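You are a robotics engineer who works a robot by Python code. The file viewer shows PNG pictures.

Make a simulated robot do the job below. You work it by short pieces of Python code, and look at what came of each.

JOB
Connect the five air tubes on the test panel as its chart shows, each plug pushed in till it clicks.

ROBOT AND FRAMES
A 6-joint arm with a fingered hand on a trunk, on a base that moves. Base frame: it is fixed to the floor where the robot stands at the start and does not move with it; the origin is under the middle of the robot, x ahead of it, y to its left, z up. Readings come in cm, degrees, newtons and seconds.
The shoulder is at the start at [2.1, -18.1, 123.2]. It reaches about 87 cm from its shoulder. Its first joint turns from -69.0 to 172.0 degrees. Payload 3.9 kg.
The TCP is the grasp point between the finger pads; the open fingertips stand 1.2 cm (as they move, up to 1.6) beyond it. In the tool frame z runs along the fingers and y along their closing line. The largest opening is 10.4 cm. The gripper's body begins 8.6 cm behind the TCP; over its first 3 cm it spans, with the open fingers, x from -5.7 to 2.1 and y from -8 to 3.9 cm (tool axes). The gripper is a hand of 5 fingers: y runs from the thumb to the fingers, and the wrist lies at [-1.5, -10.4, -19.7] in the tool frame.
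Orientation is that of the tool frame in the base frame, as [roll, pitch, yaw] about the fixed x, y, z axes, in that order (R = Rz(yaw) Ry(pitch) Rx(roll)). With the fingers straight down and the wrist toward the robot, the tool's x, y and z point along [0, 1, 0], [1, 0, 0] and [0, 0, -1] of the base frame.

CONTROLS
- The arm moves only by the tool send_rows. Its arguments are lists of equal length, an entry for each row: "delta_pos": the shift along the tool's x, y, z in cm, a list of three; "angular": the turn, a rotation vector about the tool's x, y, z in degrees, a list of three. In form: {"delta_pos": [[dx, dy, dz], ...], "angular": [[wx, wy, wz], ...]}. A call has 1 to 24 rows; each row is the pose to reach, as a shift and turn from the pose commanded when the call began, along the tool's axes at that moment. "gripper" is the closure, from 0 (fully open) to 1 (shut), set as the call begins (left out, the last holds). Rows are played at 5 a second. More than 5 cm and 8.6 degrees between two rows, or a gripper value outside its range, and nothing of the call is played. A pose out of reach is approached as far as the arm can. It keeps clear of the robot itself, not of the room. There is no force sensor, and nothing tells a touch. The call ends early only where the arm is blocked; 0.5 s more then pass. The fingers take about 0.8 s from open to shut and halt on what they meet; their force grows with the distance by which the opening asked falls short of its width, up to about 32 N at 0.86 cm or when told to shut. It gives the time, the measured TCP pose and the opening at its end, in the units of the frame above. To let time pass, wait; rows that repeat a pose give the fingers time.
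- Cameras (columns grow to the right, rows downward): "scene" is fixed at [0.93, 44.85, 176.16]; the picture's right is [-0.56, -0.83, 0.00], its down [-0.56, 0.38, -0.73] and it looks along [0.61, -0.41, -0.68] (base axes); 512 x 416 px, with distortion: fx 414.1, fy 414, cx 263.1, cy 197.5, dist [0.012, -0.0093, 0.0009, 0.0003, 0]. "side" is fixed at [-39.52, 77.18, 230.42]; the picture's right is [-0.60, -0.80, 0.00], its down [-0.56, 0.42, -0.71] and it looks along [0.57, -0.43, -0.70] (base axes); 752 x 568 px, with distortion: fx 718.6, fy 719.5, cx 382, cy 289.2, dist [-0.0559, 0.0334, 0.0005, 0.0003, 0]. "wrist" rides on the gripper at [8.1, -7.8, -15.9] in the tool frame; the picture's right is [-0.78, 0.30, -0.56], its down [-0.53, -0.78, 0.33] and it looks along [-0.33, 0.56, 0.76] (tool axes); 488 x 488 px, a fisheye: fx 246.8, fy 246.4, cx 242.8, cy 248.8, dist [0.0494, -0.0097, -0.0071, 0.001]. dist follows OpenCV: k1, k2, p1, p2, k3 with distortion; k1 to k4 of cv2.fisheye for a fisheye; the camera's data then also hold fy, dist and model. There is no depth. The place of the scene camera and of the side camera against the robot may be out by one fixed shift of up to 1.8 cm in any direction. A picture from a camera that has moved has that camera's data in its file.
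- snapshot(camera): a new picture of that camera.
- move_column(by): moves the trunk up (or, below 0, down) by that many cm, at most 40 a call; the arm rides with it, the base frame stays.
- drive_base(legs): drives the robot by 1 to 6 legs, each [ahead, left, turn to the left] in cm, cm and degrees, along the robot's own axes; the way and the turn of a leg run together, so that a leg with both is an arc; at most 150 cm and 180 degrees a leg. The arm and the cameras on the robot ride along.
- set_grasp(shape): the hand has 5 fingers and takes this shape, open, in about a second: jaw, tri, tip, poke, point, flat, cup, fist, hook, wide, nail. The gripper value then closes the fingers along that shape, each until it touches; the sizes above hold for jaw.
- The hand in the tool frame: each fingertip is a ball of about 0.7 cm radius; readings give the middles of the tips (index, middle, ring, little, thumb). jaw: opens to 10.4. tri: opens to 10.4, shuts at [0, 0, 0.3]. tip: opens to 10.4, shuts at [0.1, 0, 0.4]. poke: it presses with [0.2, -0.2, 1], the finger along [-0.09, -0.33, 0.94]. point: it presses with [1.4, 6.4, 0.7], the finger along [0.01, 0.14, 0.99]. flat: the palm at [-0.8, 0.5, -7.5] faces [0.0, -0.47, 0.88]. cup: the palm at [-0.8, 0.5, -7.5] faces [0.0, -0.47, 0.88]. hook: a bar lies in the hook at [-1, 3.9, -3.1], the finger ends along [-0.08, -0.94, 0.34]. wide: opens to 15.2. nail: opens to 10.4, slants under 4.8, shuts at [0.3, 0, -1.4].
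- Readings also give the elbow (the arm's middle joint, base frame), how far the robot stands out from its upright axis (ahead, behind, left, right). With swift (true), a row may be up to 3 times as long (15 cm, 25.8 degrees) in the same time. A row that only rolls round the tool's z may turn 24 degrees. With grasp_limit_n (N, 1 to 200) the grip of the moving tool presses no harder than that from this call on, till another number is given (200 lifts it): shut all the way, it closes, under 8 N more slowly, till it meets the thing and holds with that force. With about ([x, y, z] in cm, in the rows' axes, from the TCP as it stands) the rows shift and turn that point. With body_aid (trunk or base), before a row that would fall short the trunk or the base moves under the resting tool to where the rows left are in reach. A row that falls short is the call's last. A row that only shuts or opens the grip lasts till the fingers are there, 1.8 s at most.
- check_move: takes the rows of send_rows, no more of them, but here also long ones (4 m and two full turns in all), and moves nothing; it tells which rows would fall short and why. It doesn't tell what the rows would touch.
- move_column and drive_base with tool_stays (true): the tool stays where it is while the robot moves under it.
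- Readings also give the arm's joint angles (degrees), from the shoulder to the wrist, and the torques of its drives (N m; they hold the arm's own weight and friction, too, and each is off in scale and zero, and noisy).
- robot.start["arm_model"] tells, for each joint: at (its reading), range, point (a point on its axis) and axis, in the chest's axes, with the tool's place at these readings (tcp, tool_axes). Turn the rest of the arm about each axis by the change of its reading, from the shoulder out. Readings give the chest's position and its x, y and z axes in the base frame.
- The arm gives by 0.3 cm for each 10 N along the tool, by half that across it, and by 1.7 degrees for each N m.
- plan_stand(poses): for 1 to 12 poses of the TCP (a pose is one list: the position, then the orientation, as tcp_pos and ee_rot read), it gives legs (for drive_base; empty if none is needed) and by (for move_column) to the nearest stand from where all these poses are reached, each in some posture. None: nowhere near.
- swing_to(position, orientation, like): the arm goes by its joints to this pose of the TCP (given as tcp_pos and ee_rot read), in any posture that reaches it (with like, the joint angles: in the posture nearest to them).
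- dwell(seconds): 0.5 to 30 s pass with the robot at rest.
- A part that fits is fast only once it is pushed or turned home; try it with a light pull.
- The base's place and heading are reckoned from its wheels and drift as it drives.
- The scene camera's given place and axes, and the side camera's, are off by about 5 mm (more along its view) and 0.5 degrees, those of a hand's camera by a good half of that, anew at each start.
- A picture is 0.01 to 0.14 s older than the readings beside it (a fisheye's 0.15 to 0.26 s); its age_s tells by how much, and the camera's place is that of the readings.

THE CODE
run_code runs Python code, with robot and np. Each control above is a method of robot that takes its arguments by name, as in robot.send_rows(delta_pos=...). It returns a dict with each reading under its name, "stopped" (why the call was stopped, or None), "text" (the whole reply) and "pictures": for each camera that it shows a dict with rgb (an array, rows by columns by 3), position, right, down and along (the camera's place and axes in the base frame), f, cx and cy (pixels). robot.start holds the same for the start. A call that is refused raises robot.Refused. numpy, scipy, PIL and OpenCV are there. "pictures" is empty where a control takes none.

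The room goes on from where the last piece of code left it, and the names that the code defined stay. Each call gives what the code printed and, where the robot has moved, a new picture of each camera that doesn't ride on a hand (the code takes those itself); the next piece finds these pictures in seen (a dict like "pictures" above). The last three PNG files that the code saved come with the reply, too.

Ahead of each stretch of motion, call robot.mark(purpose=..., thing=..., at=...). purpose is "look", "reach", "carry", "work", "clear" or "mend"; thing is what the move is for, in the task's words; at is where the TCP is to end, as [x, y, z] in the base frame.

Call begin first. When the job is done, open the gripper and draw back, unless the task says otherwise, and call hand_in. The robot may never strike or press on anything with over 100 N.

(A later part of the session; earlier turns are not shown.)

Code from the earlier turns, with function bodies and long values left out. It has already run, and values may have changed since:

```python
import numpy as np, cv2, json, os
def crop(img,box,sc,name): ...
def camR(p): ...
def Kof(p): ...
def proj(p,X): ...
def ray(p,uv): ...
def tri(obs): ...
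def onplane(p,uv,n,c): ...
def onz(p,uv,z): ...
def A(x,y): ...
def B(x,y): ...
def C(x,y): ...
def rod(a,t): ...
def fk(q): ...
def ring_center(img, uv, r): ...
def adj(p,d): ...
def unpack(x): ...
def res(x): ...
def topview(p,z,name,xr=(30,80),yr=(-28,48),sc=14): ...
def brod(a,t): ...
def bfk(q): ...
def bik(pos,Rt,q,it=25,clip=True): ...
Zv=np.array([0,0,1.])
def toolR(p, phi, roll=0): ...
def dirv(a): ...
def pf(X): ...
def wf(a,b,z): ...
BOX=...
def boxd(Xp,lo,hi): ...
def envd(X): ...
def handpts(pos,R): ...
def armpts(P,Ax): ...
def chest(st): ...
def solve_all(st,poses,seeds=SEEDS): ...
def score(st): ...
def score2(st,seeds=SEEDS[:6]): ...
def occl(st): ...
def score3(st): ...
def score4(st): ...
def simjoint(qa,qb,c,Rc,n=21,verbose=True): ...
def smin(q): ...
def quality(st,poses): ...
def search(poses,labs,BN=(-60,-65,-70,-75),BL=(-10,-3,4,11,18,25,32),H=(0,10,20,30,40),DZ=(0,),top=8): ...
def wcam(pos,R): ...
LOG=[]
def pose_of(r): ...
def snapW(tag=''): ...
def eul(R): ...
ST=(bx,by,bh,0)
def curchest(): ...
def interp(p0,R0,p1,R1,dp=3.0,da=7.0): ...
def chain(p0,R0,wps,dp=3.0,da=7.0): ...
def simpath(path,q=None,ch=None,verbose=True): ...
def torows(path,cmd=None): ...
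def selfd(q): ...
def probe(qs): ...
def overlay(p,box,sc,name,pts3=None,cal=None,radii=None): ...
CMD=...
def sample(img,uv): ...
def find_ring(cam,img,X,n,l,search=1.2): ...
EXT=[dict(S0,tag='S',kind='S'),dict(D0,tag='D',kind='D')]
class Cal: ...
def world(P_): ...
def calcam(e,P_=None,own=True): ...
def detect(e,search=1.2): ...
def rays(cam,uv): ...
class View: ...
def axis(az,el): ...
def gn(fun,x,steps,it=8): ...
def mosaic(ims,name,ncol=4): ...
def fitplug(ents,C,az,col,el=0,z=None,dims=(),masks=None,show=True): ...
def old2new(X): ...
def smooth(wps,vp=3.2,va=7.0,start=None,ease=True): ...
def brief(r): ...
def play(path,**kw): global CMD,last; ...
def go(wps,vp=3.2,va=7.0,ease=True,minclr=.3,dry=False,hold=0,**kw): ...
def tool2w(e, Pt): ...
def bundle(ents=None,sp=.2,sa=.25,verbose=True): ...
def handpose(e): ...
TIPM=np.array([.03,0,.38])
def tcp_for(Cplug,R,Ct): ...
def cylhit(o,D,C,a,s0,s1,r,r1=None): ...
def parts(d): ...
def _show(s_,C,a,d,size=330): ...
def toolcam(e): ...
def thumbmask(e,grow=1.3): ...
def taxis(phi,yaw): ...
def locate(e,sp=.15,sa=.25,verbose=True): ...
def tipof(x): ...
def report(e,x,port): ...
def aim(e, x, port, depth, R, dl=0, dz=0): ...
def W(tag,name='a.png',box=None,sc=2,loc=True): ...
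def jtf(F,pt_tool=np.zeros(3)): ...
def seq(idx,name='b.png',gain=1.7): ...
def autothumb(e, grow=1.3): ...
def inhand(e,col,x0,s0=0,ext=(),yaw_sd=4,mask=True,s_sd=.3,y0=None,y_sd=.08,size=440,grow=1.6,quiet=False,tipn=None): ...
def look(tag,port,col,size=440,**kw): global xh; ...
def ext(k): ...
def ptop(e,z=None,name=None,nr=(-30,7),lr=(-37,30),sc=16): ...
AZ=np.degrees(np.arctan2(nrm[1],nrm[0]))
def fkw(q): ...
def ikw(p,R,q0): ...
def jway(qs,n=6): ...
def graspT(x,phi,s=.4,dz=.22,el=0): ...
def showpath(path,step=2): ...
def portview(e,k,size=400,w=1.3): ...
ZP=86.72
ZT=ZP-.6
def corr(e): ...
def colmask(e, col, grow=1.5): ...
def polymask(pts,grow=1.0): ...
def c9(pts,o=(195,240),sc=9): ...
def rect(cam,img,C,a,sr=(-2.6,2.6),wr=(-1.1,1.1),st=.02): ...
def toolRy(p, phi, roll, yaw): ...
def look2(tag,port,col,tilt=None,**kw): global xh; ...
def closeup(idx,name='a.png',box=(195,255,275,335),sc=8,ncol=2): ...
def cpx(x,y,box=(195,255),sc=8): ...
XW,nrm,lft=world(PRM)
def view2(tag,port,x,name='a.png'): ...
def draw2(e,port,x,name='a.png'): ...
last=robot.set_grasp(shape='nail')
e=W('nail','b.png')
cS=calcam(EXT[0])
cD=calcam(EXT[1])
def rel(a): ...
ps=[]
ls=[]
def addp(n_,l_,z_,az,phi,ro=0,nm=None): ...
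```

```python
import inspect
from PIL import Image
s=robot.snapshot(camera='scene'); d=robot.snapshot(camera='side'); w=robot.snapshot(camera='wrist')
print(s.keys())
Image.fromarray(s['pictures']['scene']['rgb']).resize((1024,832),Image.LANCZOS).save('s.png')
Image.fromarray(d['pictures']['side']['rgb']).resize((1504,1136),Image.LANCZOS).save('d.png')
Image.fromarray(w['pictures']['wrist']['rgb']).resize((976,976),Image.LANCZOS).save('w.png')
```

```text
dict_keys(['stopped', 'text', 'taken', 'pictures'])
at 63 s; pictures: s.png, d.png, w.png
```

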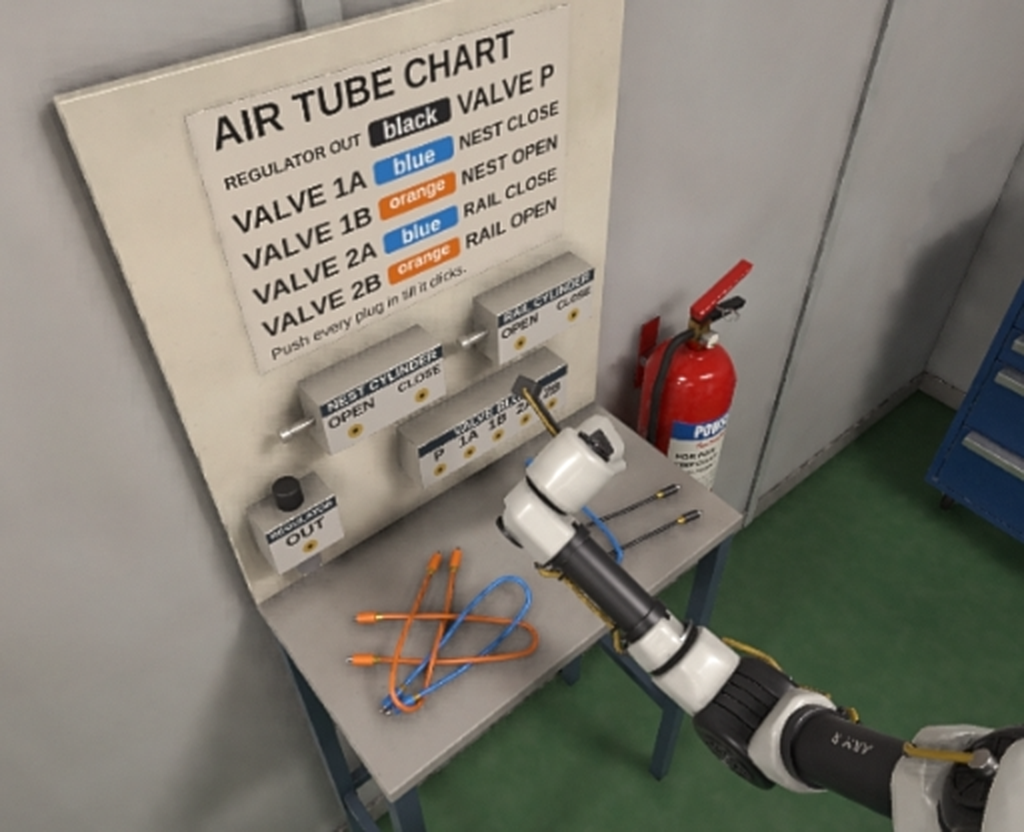

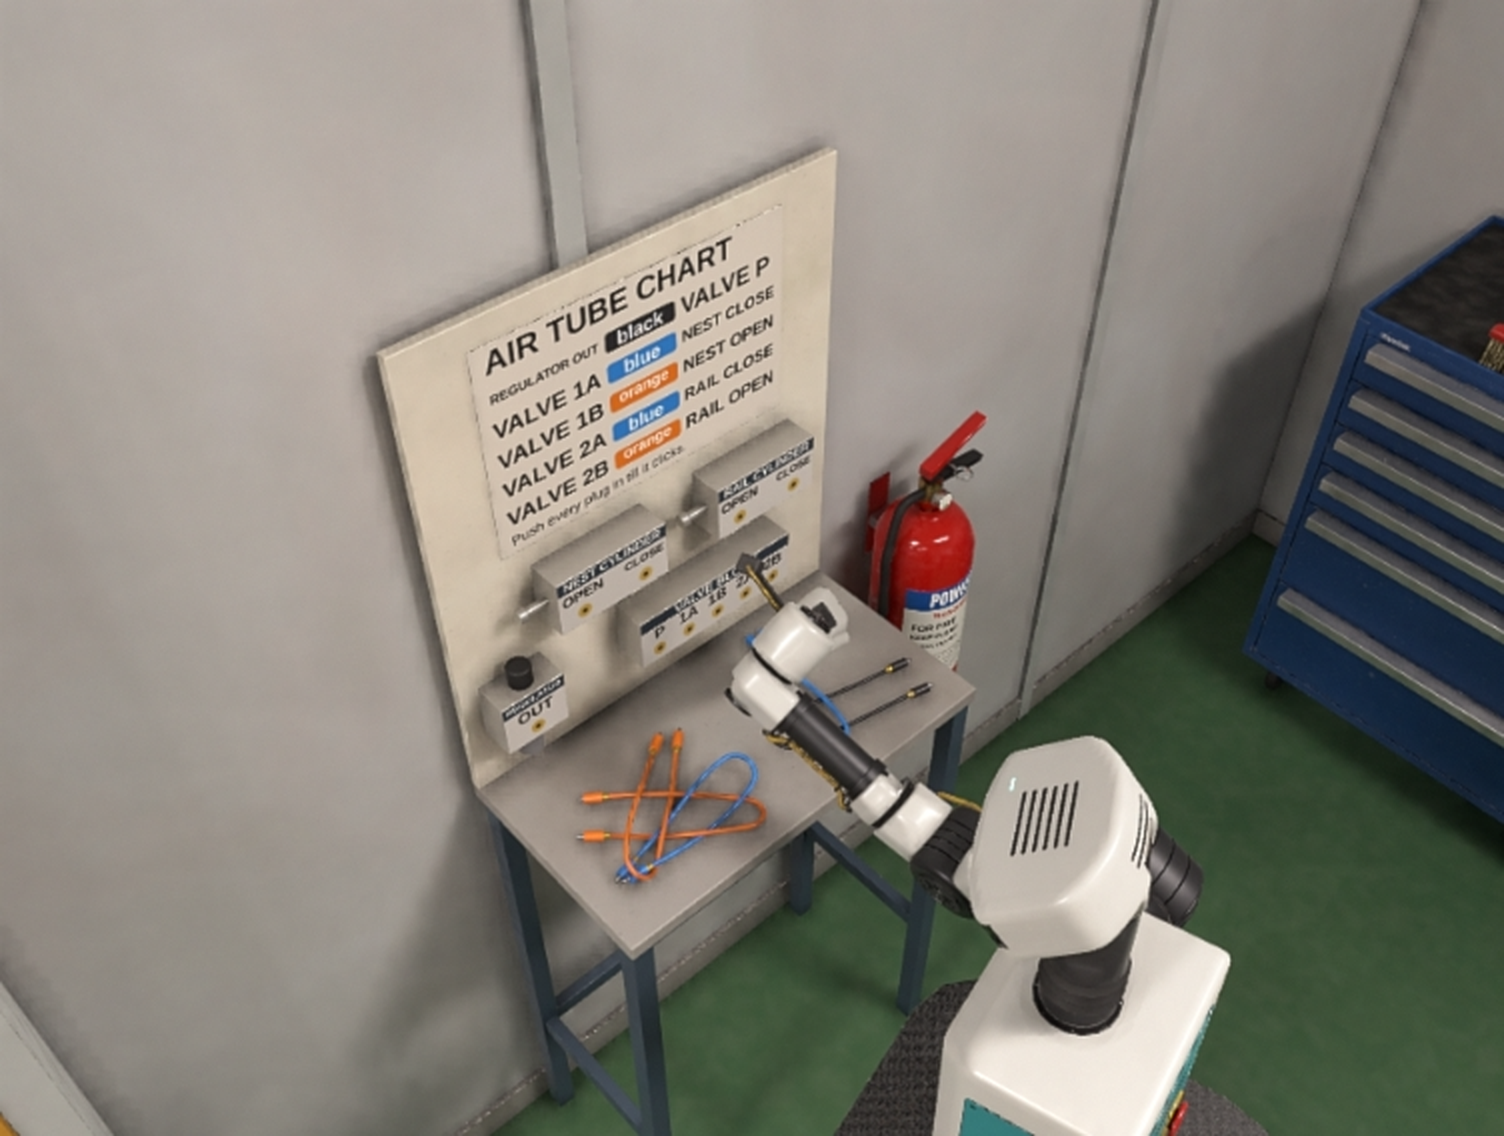

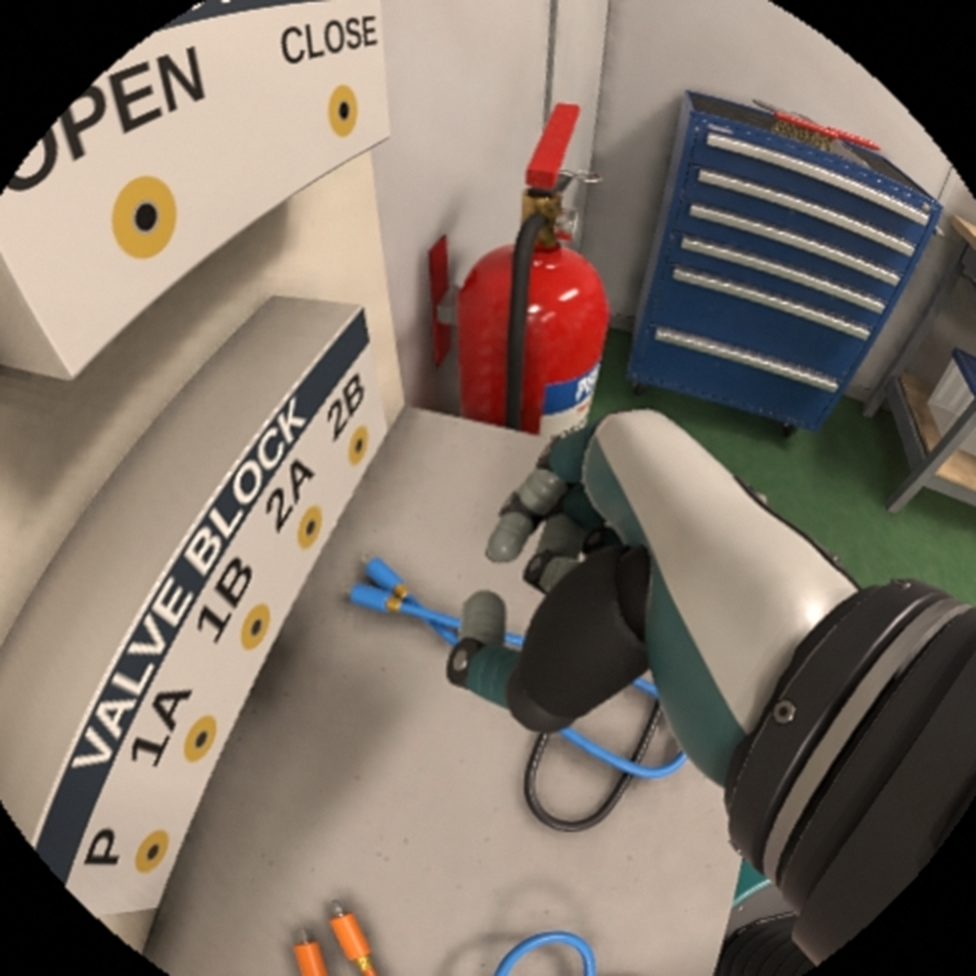

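```python
def gp(n,l,a,phi,z=ZP,s=0,dz=.2,roll=0,el=0):
    C=wf(n,l,z); ax=axis(rel(a),el); R=toolR(ax,phi,roll); return C-s*ax+dz*Zv-R@TIPM,R
def ip(k,phi=38,back=1.3,roll=0):
    R=toolR(nrm,phi,roll); return XW[k]-back*nrm-R@TIPM,R
poses=[];labs=[]
poses.append(gp(.25,-16.1,3,38));labs.append('b2')
for n_ in (-9,-12):
  for a in (-25,-40,-55):
    poses.append(gp(n_,-34.5,a,38,dz=0));labs.append(f'e{n_},{a}')
for k in ['RC','RO','2A','2B','NC','1A','1B','P']:
    poses.append(ip(k));labs.append(k)
for st in [ST]+[tuple(wf(bn,bl,0)[:2])+(h,0) for bn,bl,h in [(-72,10,20),(-67,16,10),(-70,14,20),(-68,12,20),(-70,18,20)]]:
    sc,q=quality(st,poses); print(np.round(st,1),' '.join(f'{l}:{v:.0f}' for l,v in zip(labs,sc)))
    if st==ST or abs(st[1]-wf(-72,10,0)[1])<.01: print(np.round(q))
```

```text
[-10.5  25.6  20.1   0. ] b2:27 e-9,-25:24 e-9,-40:13 e-9,-55:-50 e-12,-25:24 e-12,-40:24 e-12,-55:0 RC:27 RO:23 2A:36 2B:36 NC:20 1A:29 1B:34 P:23
[[ 41.  18.   0.  50. -30. -61. 115.]
 [ 36.  32.   0.  49. -24. -72. 132.]
 [ 51.  27.   0.  26. -34. -75. 146.]
 [ 66.  25.   0.   1. -39. -75. 159.]
 [ 27.  34.   0.  61. -19. -78. 132.]
 [ 39.  29.   0.  45. -28. -83. 142.]
 [ 63.  26.   0.   4. -39. -77. 161.]
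 [ 57.  28.   0.  68. -19. -88.  94.]
 [ 57.  17.   0.  71. -30. -92.  96.]
 [ 43.  17.   0.  67. -29. -79. 107.]
 [ 43.  23.   0.  66. -23. -77. 106.]
 [ 61.  -2.   0.  65. -46. -95. 102.]
 [ 45.   6.   0.  66. -40. -82. 110.]
 [ 44.  11.   0.  67. -34. -81. 108.]
 [ 47.   0.   0.  63. -45. -83. 113.]]
[-6.8 17.4 20.   0. ] b2:22 e-9,-25:22 e-9,-40:23 e-9,-55:13 e-12,-25:22 e-12,-40:18 e-12,-55:14 RC:18 RO:17 2A:29 2B:30 NC:11 1A:18 1B:23 P:13
[[  36.    9.    0.   61.  -37.  -69.  117.]
 [  27.   25.    0.   68.  -28.  -86.  133.]
 [  37.   21.    0.   53.  -34.  -92.  144.]
 [  51.   19.    0.   30.  -37.  -94.  158.]
 [  20.   27.    0.   77.  -25.  -90.  134.]
 [  30.   23.    0.   65.  -31.  -97.  143.]
 [  41.   20.    0.   47.  -34. -101.  154.]
 [  53.   18.    0.   80.  -28.  -97.   94.]
 [  55.    6.    0.   78.  -40.  -98.   96.]
 [  40.    7.    0.   75.  -38.  -86.  108.]
 [  39.   13.    0.   76.  -32.  -85.  107.]
 [  60.  -12.    0.   65.  -56.  -97.  105.]
 [  44.   -5.    0.   69.  -50.  -86.  112.]
 [  42.    0.    0.   72.  -44.  -86.  110.]
 [  46.  -10.    0.   63.  -55.  -86.  116.]]
[-2.5 23.9 10.   0. ] b2:21 e-9,-25:22 e-9,-40:23 e-9,-55:13 e-12,-25:21 e-12,-40:21 e-12,-55:18 RC:20 RO:18 2A:24 2B:31 NC:3 1A:11 1B:18 P:5
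[-5.3 21.6 20.   0. ] b2:20 e-9,-25:23 e-9,-40:23 e-9,-55:13 e-12,-25:22 e-12,-40:19 e-12,-55:14 RC:16 RO:14 2A:28 2B:29 NC:14 1A:22 1B:27 P:16
[-3.1 19.8 20.   0. ] b2:18 e-9,-25:22 e-9,-40:18 e-9,-55:13 e-12,-25:22 e-12,-40:14 e-12,-55:9 RC:12 RO:12 2A:25 2B:26 NC:10 1A:18 1B:25 P:12
[-5.7 25.6 20.   0. ] b2:21 e-9,-25:24 e-9,-40:24 e-9,-55:13 e-12,-25:24 e-12,-40:23 e-12,-55:18 RC:18 RO:15 2A:28 2B:30 NC:15 1A:27 1B:27 P:21
at 63 s; pictures: none, as the robot has not moved
```

```python
R=toolR(axis(rel(3),0),42); Tg=wf(1.0,-15.55,ZT+.5)-R@TIPM
robot.mark(purpose='mend',thing='blue tube plug (regrip after it slipped)',at=[float(v) for v in Tg])
last=robot.set_grasp(shape='tip'); brief(last)
a=axis(rel(3),0)
go([(Tg-3.5*a+4.5*Zv,R),(Tg+2.2*Zv-.5*a,R)],hold=2,gripper=.80,minclr=-.3)
e=W('pre_b2',box=(130,190,330,390),sc=4)
ptop(e,name='b.png',nr=(-6,5),lr=(-23,-10),sc=60);
```

```text
t 63.4 stop None tcp [59.8  -0.11 96.74] err(n,l,z) [-0.06  0.05 -0.06] rot err [ 0.01 -0.13  0.2 ] gap 9.58 tips [-0.02, 5.73, 0.27] [0.01, -5.8, 0.17]
   q [33.5, 17.8, 0.0, 84.0, -26.6, -89.3, 104.2] tq [14.9, 5.12, 0.85, 6.66, -1.29, 0.4, 0.06]
q_end [ 40.  17.  53. -32. -60. 118.] err 0.00 armclr 7.3 handclr 1.8 smin 7.7 maxstep 8 margin 28
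rows 8 selfd 13.5
t 65.3 stop None tcp [67.54 -0.57 89.06] err(n,l,z) [-0.09  0.03 -0.04] rot err [0.15 0.02 0.14] gap 1.92 tips [0.07, 1.81, 0.49] [0.03, -1.85, 0.3]
   q [39.2, 17.0, 0.0, 55.3, -31.2, -61.1, 117.1] tq [16.25, 5.55, 1.03, 7.23, -1.31, 0.26, 0.07]
locate ['1A', '1B', '2A', '2B'] res px 0.04 corr [ 0.02 -0.03 -0.02 -0.06 -0.01 -0.04] hand-cmd(n,l,z) [-0.08 -0.02 -0.06] [0.09 0.01 0.1 ]
at 65 s; pictures: scene, side, a.png, b.png
```

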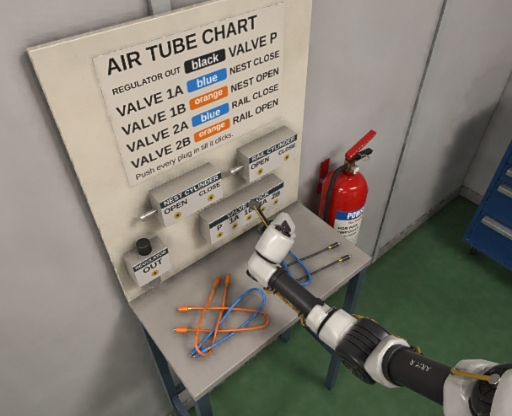

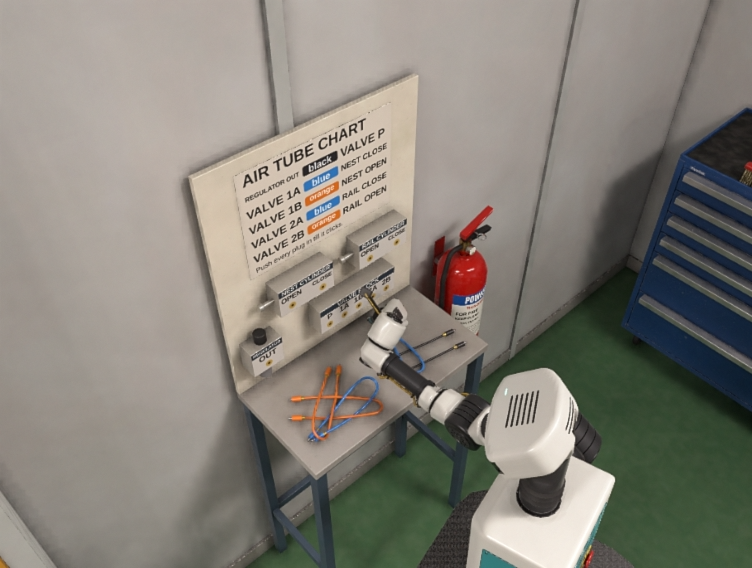

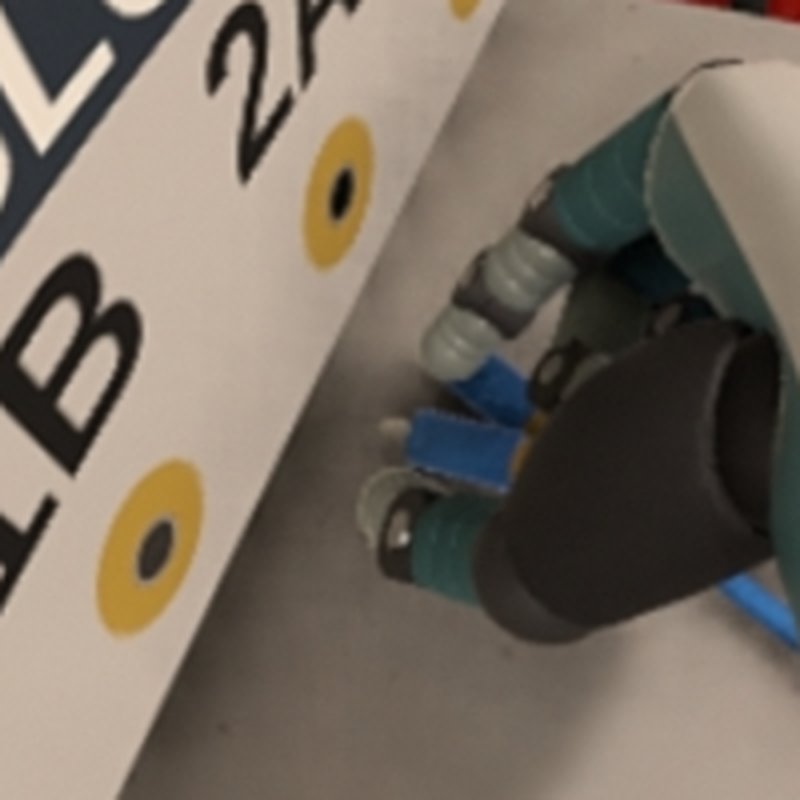

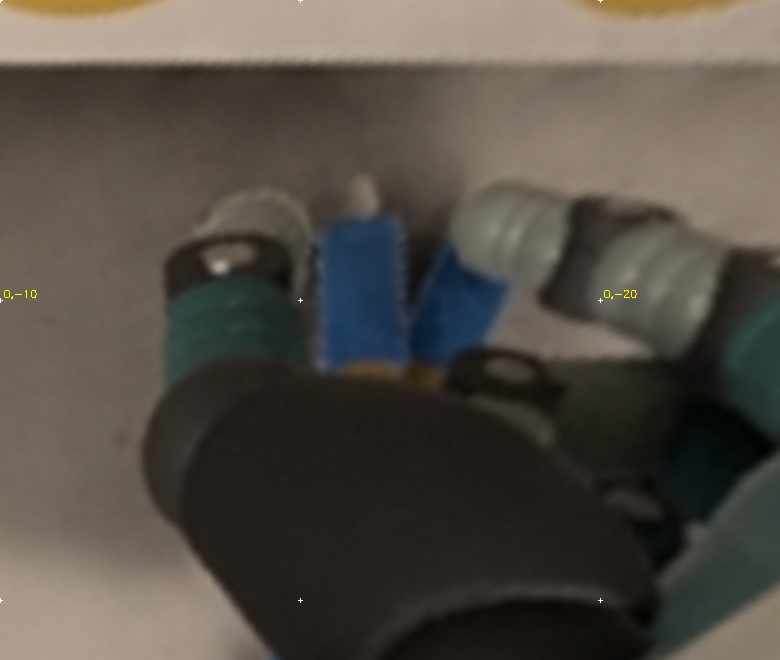

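```python
T1=wf(1.15,-15.35,ZT+1.3)-R@TIPM; T2=wf(1.1,-15.35,ZT+.85)-R@TIPM; T3=wf(.6,-15.4,ZT+.62)-R@TIPM
go([(T1,R),(T2,R),(T3,R)],vp=1.0,hold=2,minclr=-.3)
e=W('seat_b2',box=(130,190,330,390),sc=4)
ptop(e,name='b.png',nr=(-6,5),lr=(-23,-10),sc=60);
hp_,hR=handpose(e); print(pf(hp_+e['tips']@hR.T)[[0,4]]-[0,0,ZT])
```

```text
q_end [ 40.  16.  49. -34. -57. 120.] err 0.00 armclr 5.4 handclr 0.9 smin 7.1 maxstep 2 margin 39
rows 7 selfd 14.4
t 66.9 stop None tcp [67.58 -0.35 87.1 ] err(n,l,z) [-0.13  0.07  0.08] rot err [ 0.   -0.    0.01] gap 2.24 tips [-0.07, 1.74, 0.24] [0.09, -1.84, 0.31]
   q [39.3, 16.4, 0.0, 51.3, -33.2, -58.0, 119.8] tq [14.95, 5.41, 0.87, 5.7, -0.87, -0.15, 0.01]
locate ['1A', '1B', '2A', '2B'] res px 0.05 corr [ 0.03 -0.04  0.06  0.05 -0.01  0.14] hand-cmd(n,l,z) [-0.08  0.06  0.13] [ 0.05 -0.01  0.15]
[[  0.55 -17.2    0.8 ]
 [  0.52 -13.62   0.86]]
at 67 s; pictures: scene, side, a.png, b.png
```

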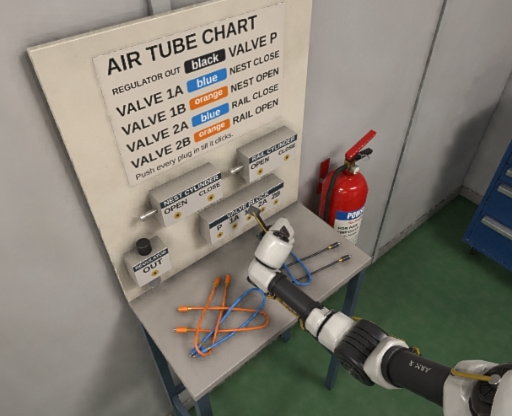

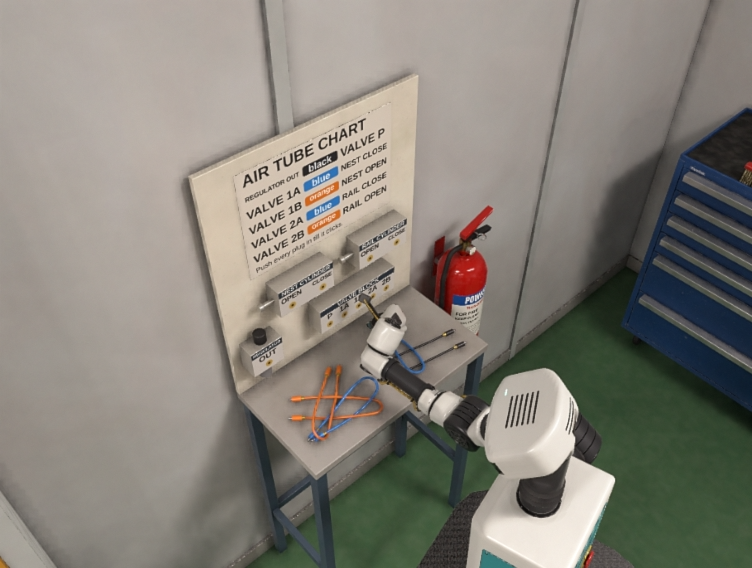

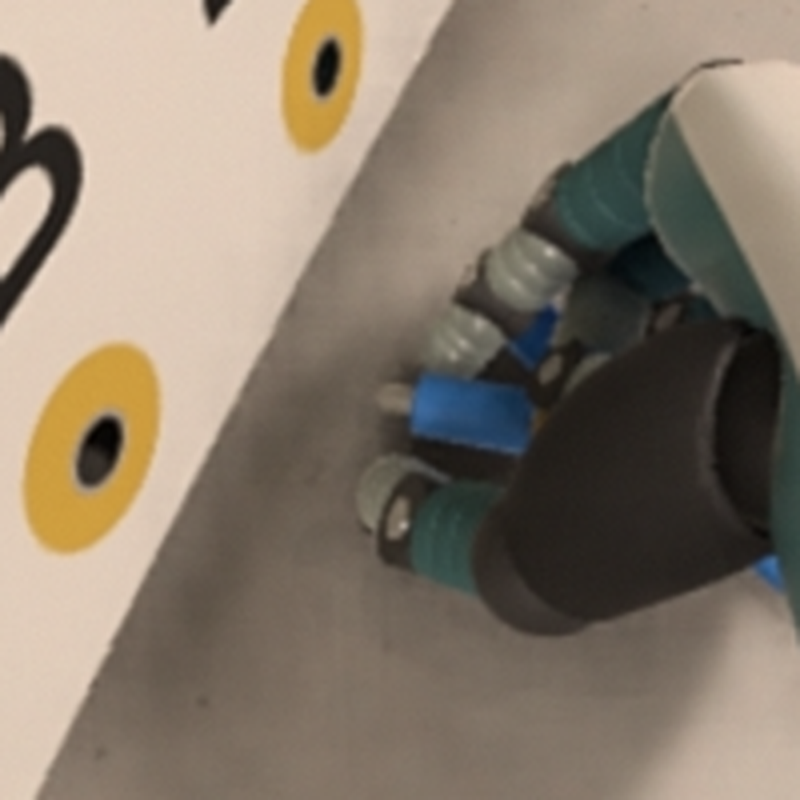

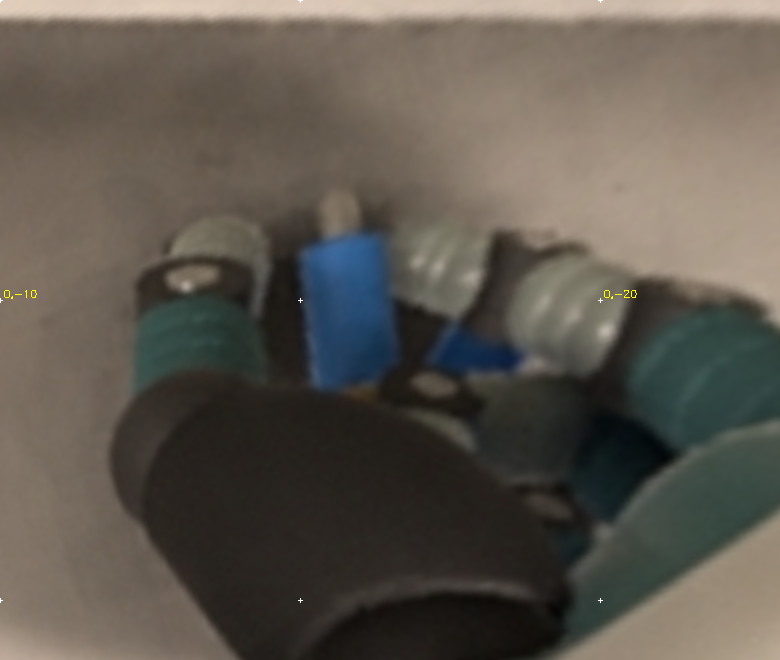

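```python
T4=wf(.3,-15.5,ZT+.52)-R@TIPM
play([(T4,R),(T4,R)])
play([(T4,R)]*3,gripper=1.0)
robot.mark(purpose='mend',thing='blue tube plug, to the bench edge for a three-finger grip',at=[float(v) for v in gp(-11,-35.3,-35,38)[0]])
go([(T4+1.5*Zv-.3*a,R),(T4+3*Zv-2*a-1*lft,R)],vp=1.5,hold=1,minclr=-.3)
e=W('lift_b2',box=(130,190,330,390),sc=4)
x,*_=inhand(e,'b',np.array([-.4,0,0,42,0.])) ; print(x)
```

```text
t 67.7 stop None tcp [67.33 -0.46 87.07] err(n,l,z) [-0.09  0.09  0.15] rot err [ 0.03 -0.2   0.11] gap 2.09 tips [0.01, 1.79, 0.32] [-0.02, -1.95, 0.29]
   q [38.6, 16.5, 0.0, 52.4, -33.0, -58.2, 119.8] tq [12.22, 4.85, 0.49, 4.44, -0.47, -0.56, -0.1]
t 68.8 stop None tcp [67.51 -0.53 87.18] err(n,l,z) [ 0.08 -0.    0.26] rot err [ 0.02 -0.1   0.11] gap 0.23 tips [0.09, 0.92, 0.46] [0.13, -1.21, 0.35]
   q [38.6, 16.6, 0.0, 52.3, -33.0, -58.2, 119.8] tq [12.98, 4.34, 0.6, 4.8, -0.49, -0.27, 0.0]
q_end [ 35.  19.  63. -28. -65. 115.] err 0.00 armclr 5.6 handclr 1.1 smin 7.4 maxstep 4 margin 40
rows 6 selfd 14.3
t 70.5 stop None tcp [65.38 -1.77 89.8 ] err(n,l,z) [-0.16  0.09 -0.12] rot err [ 0.07  0.01 -0.02] gap 0.02 tips [0.32, 0.9, 0.52] [-0.03, -1.19, 0.24]
   q [34.2, 18.9, 0.0, 64.6, -27.9, -65.4, 114.9] tq [15.21, 6.54, 0.93, 7.36, -1.39, 0.38, 0.1]
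locate ['1A', '1B', '2A', '2B'] res px 0.01 corr [ 0.1  -0.02  0.11  0.02 -0.08  0.12] hand-cmd(n,l,z) [-0.02  0.07 -0.01] [ 0.09 -0.07  0.1 ]
lift_b2 C [-0.49 -0.07 -0.55] phi 47.1 yaw -3.7 s -1.11 off [ 0.12 -0.   -0.11] tip [ 0.94 -0.21  0.99] rms 0.88
[-0.49 -0.07 -0.55 47.06 -3.74]
at 71 s; pictures: scene, side, a.png
```

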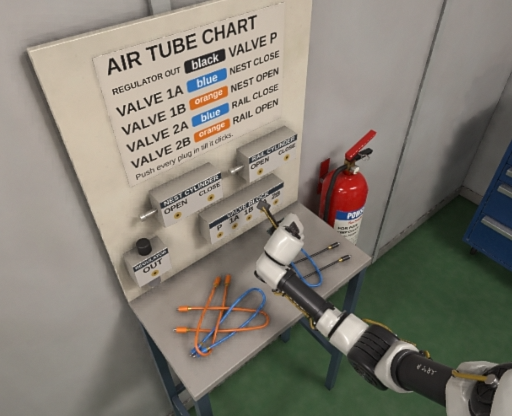

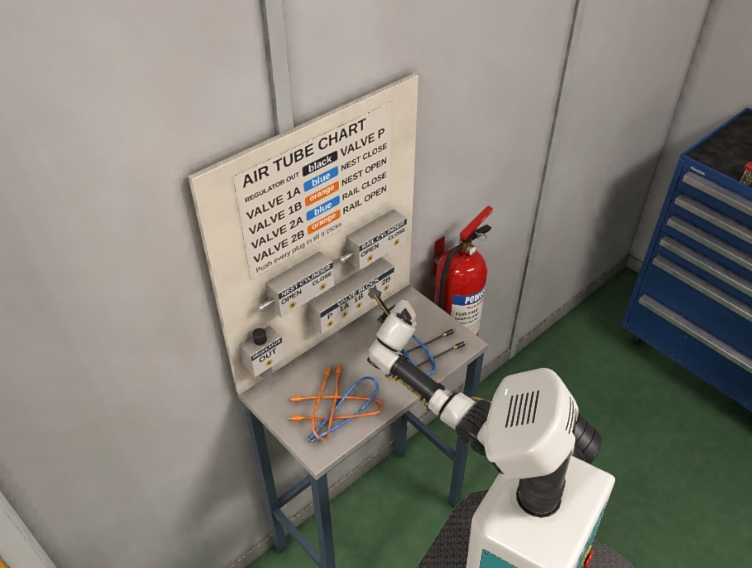

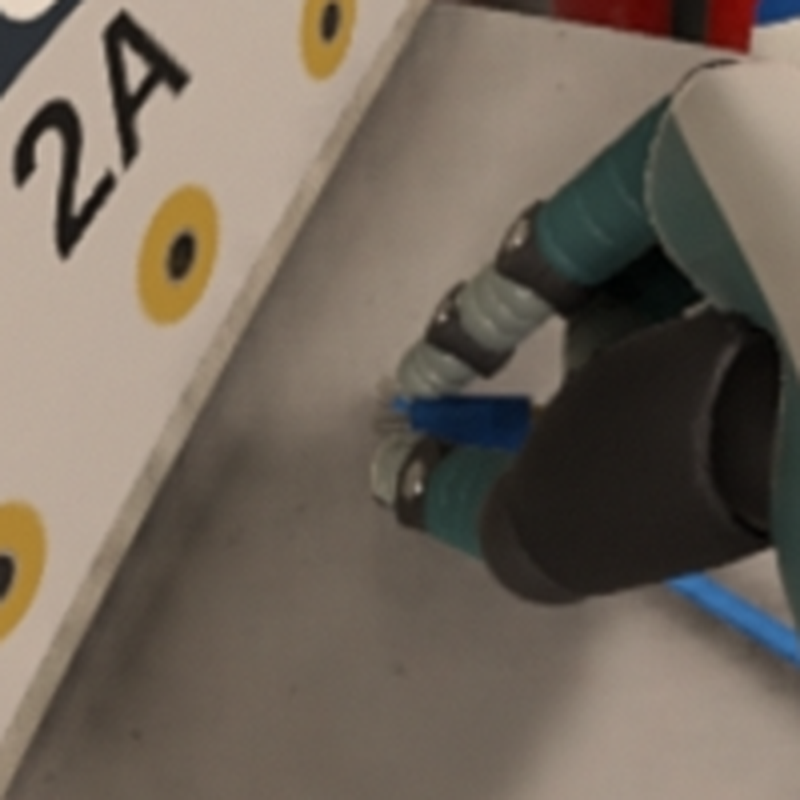

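```python
e=W('lift_b2b',box=(200,260,300,340),sc=10)
ptop(e,name='b.png',nr=(-26,5),lr=(-34,-4),sc=30);
d=seen['side']['rgb']; Image.fromarray(d[270:400,340:480]).resize((980,910),Image.BICUBIC).save('c.png')
```

```text
locate ['1A', '1B', '2A', '2B'] res px 0.02 corr [ 0.1  -0.02  0.11  0.03 -0.08  0.13] hand-cmd(n,l,z) [-0.02  0.08 -0.01] [ 0.1  -0.07  0.11]
at 71 s; pictures: a.png, b.png, c.png
```

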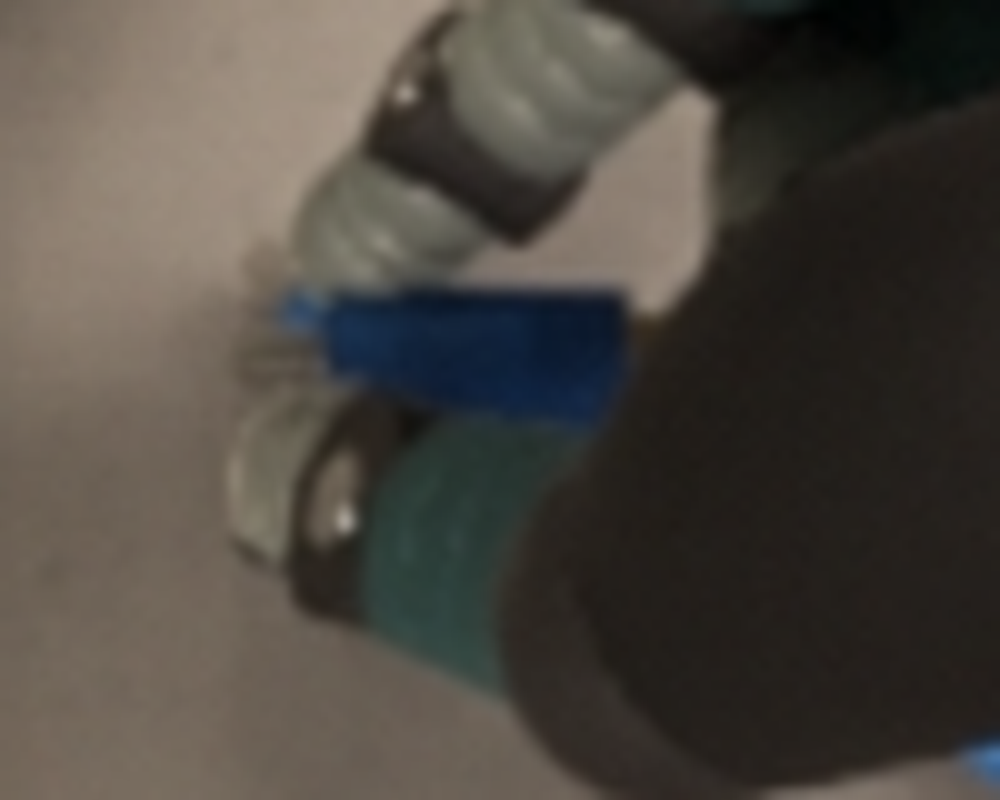

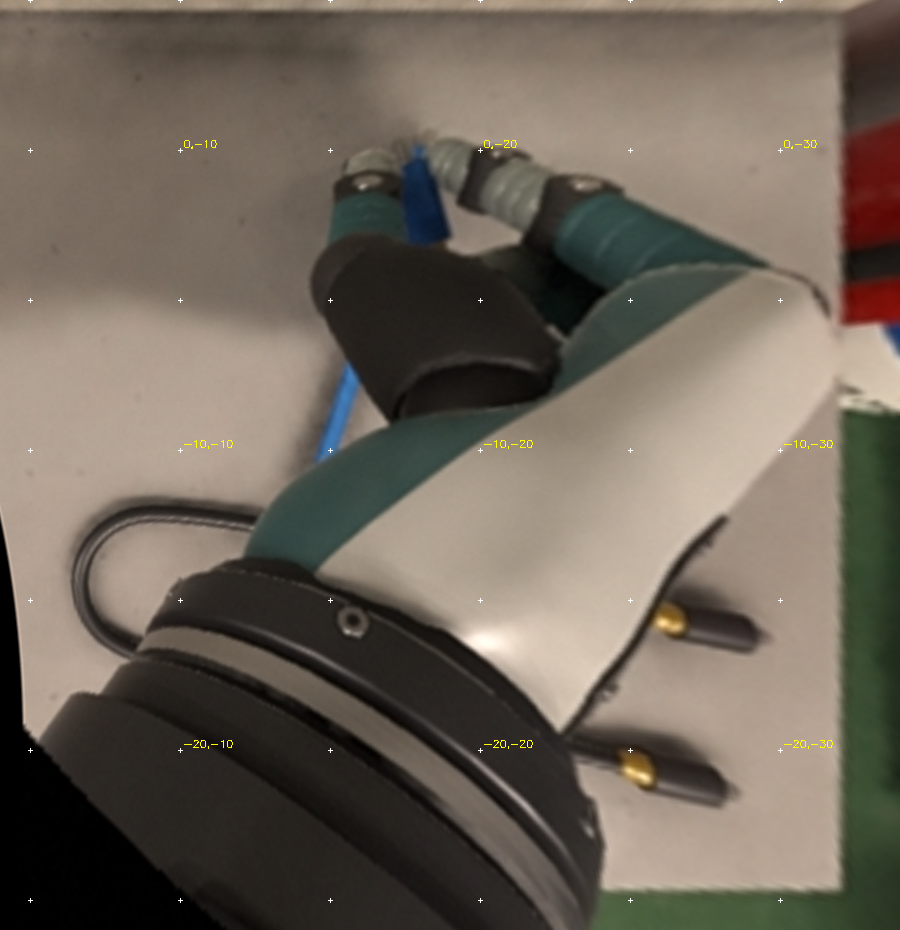

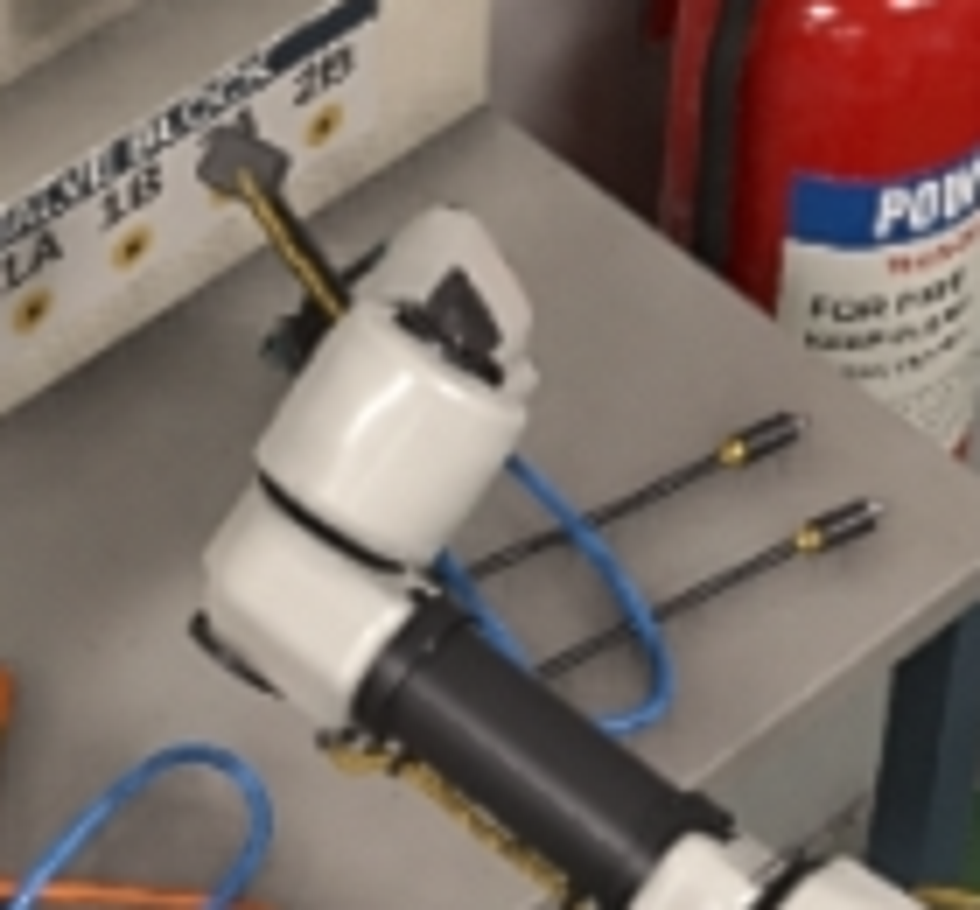

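```python
for e_ in LOG:
    t=e_['tips']; print(e_['tag'],round(float(np.linalg.norm(t[0]-t[4])),2),end='; ')
print()
def tp(n,l,h,a,phi=42,roll=0):
    R_=toolR(axis(rel(a),0),phi,roll); return wf(n,l,ZT+h)-R_@TIPM,R_
wps=[tp(-4,-23,3.2,-12),tp(-8.5,-31,2.8,-32),tp(-10.5,-36.0,1.6,-42)]
go(wps,vp=2.4,hold=1,minclr=-.3)
e=W('edge1',sc=2)
ptop(e,name='b.png',nr=(-28,5),lr=(-42,-4),sc=25);
d=robot.snapshot(camera='side')['pictures']['side']['rgb']; Image.fromarray(d[270:420,340:500]).resize((960,900),Image.BICUBIC).save('c.png')
```

```text
start 11.74; start2 11.7; afterdrive 11.8; swing 11.8; swing2 11.8; pre_b1 4.64; pre_b1b 4.64; pre_b1c 5.32; grasp_b1 4.12; grasp_b1b 2.21; lift_b1 2.27; pre_2A 2.2; pre_2Ab 2.2; near_2A 2.2; in_2A 2.0; in_2A2 1.98; near_2A3 1.33; pre_b2 4.85; grasp_b2 2.32; pre_2A_A 2.31; near_2A_A 2.3; in_2A_A 0.99; pre_b2_2 3.85; down_b2 3.98; grasp_b2_2 2.08; near_2A_3 2.15; near_2A_4 2.07; in_2A_4 1.84; in_2A_5 0.9; nail 2.91; pre_b2 3.67; seat_b2 3.58; lift_b2 2.14; lift_b2b 2.14; 
q_end [ 44.  29.  35. -33. -78. 148.] err 0.00 armclr 5.9 handclr 1.6 smin 4.6 maxstep 5 margin 24
rows 12 selfd 14.3
t 73.2 stop None tcp [ 58.92 -21.87  88.09] err(n,l,z) [ 0.08 -0.05  0.07] rot err [ 0.12  0.16 -0.19] gap 0.02 tips [0.32, 0.9, 0.52] [0.4, -1.23, 0.36]
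   q [43.6, 28.8, 0.0, 37.3, -32.9, -79.6, 147.3] tq [15.53, 8.11, 1.03, 5.87, -1.48, -0.19, 0.05]
locate [] res px None corr [0. 0. 0. 0. 0. 0.] hand-cmd(n,l,z) [ 0.08 -0.05  0.07] [ 0.12  0.16 -0.19]
at 75 s; pictures: scene, side, a.png, b.png, c.png
```

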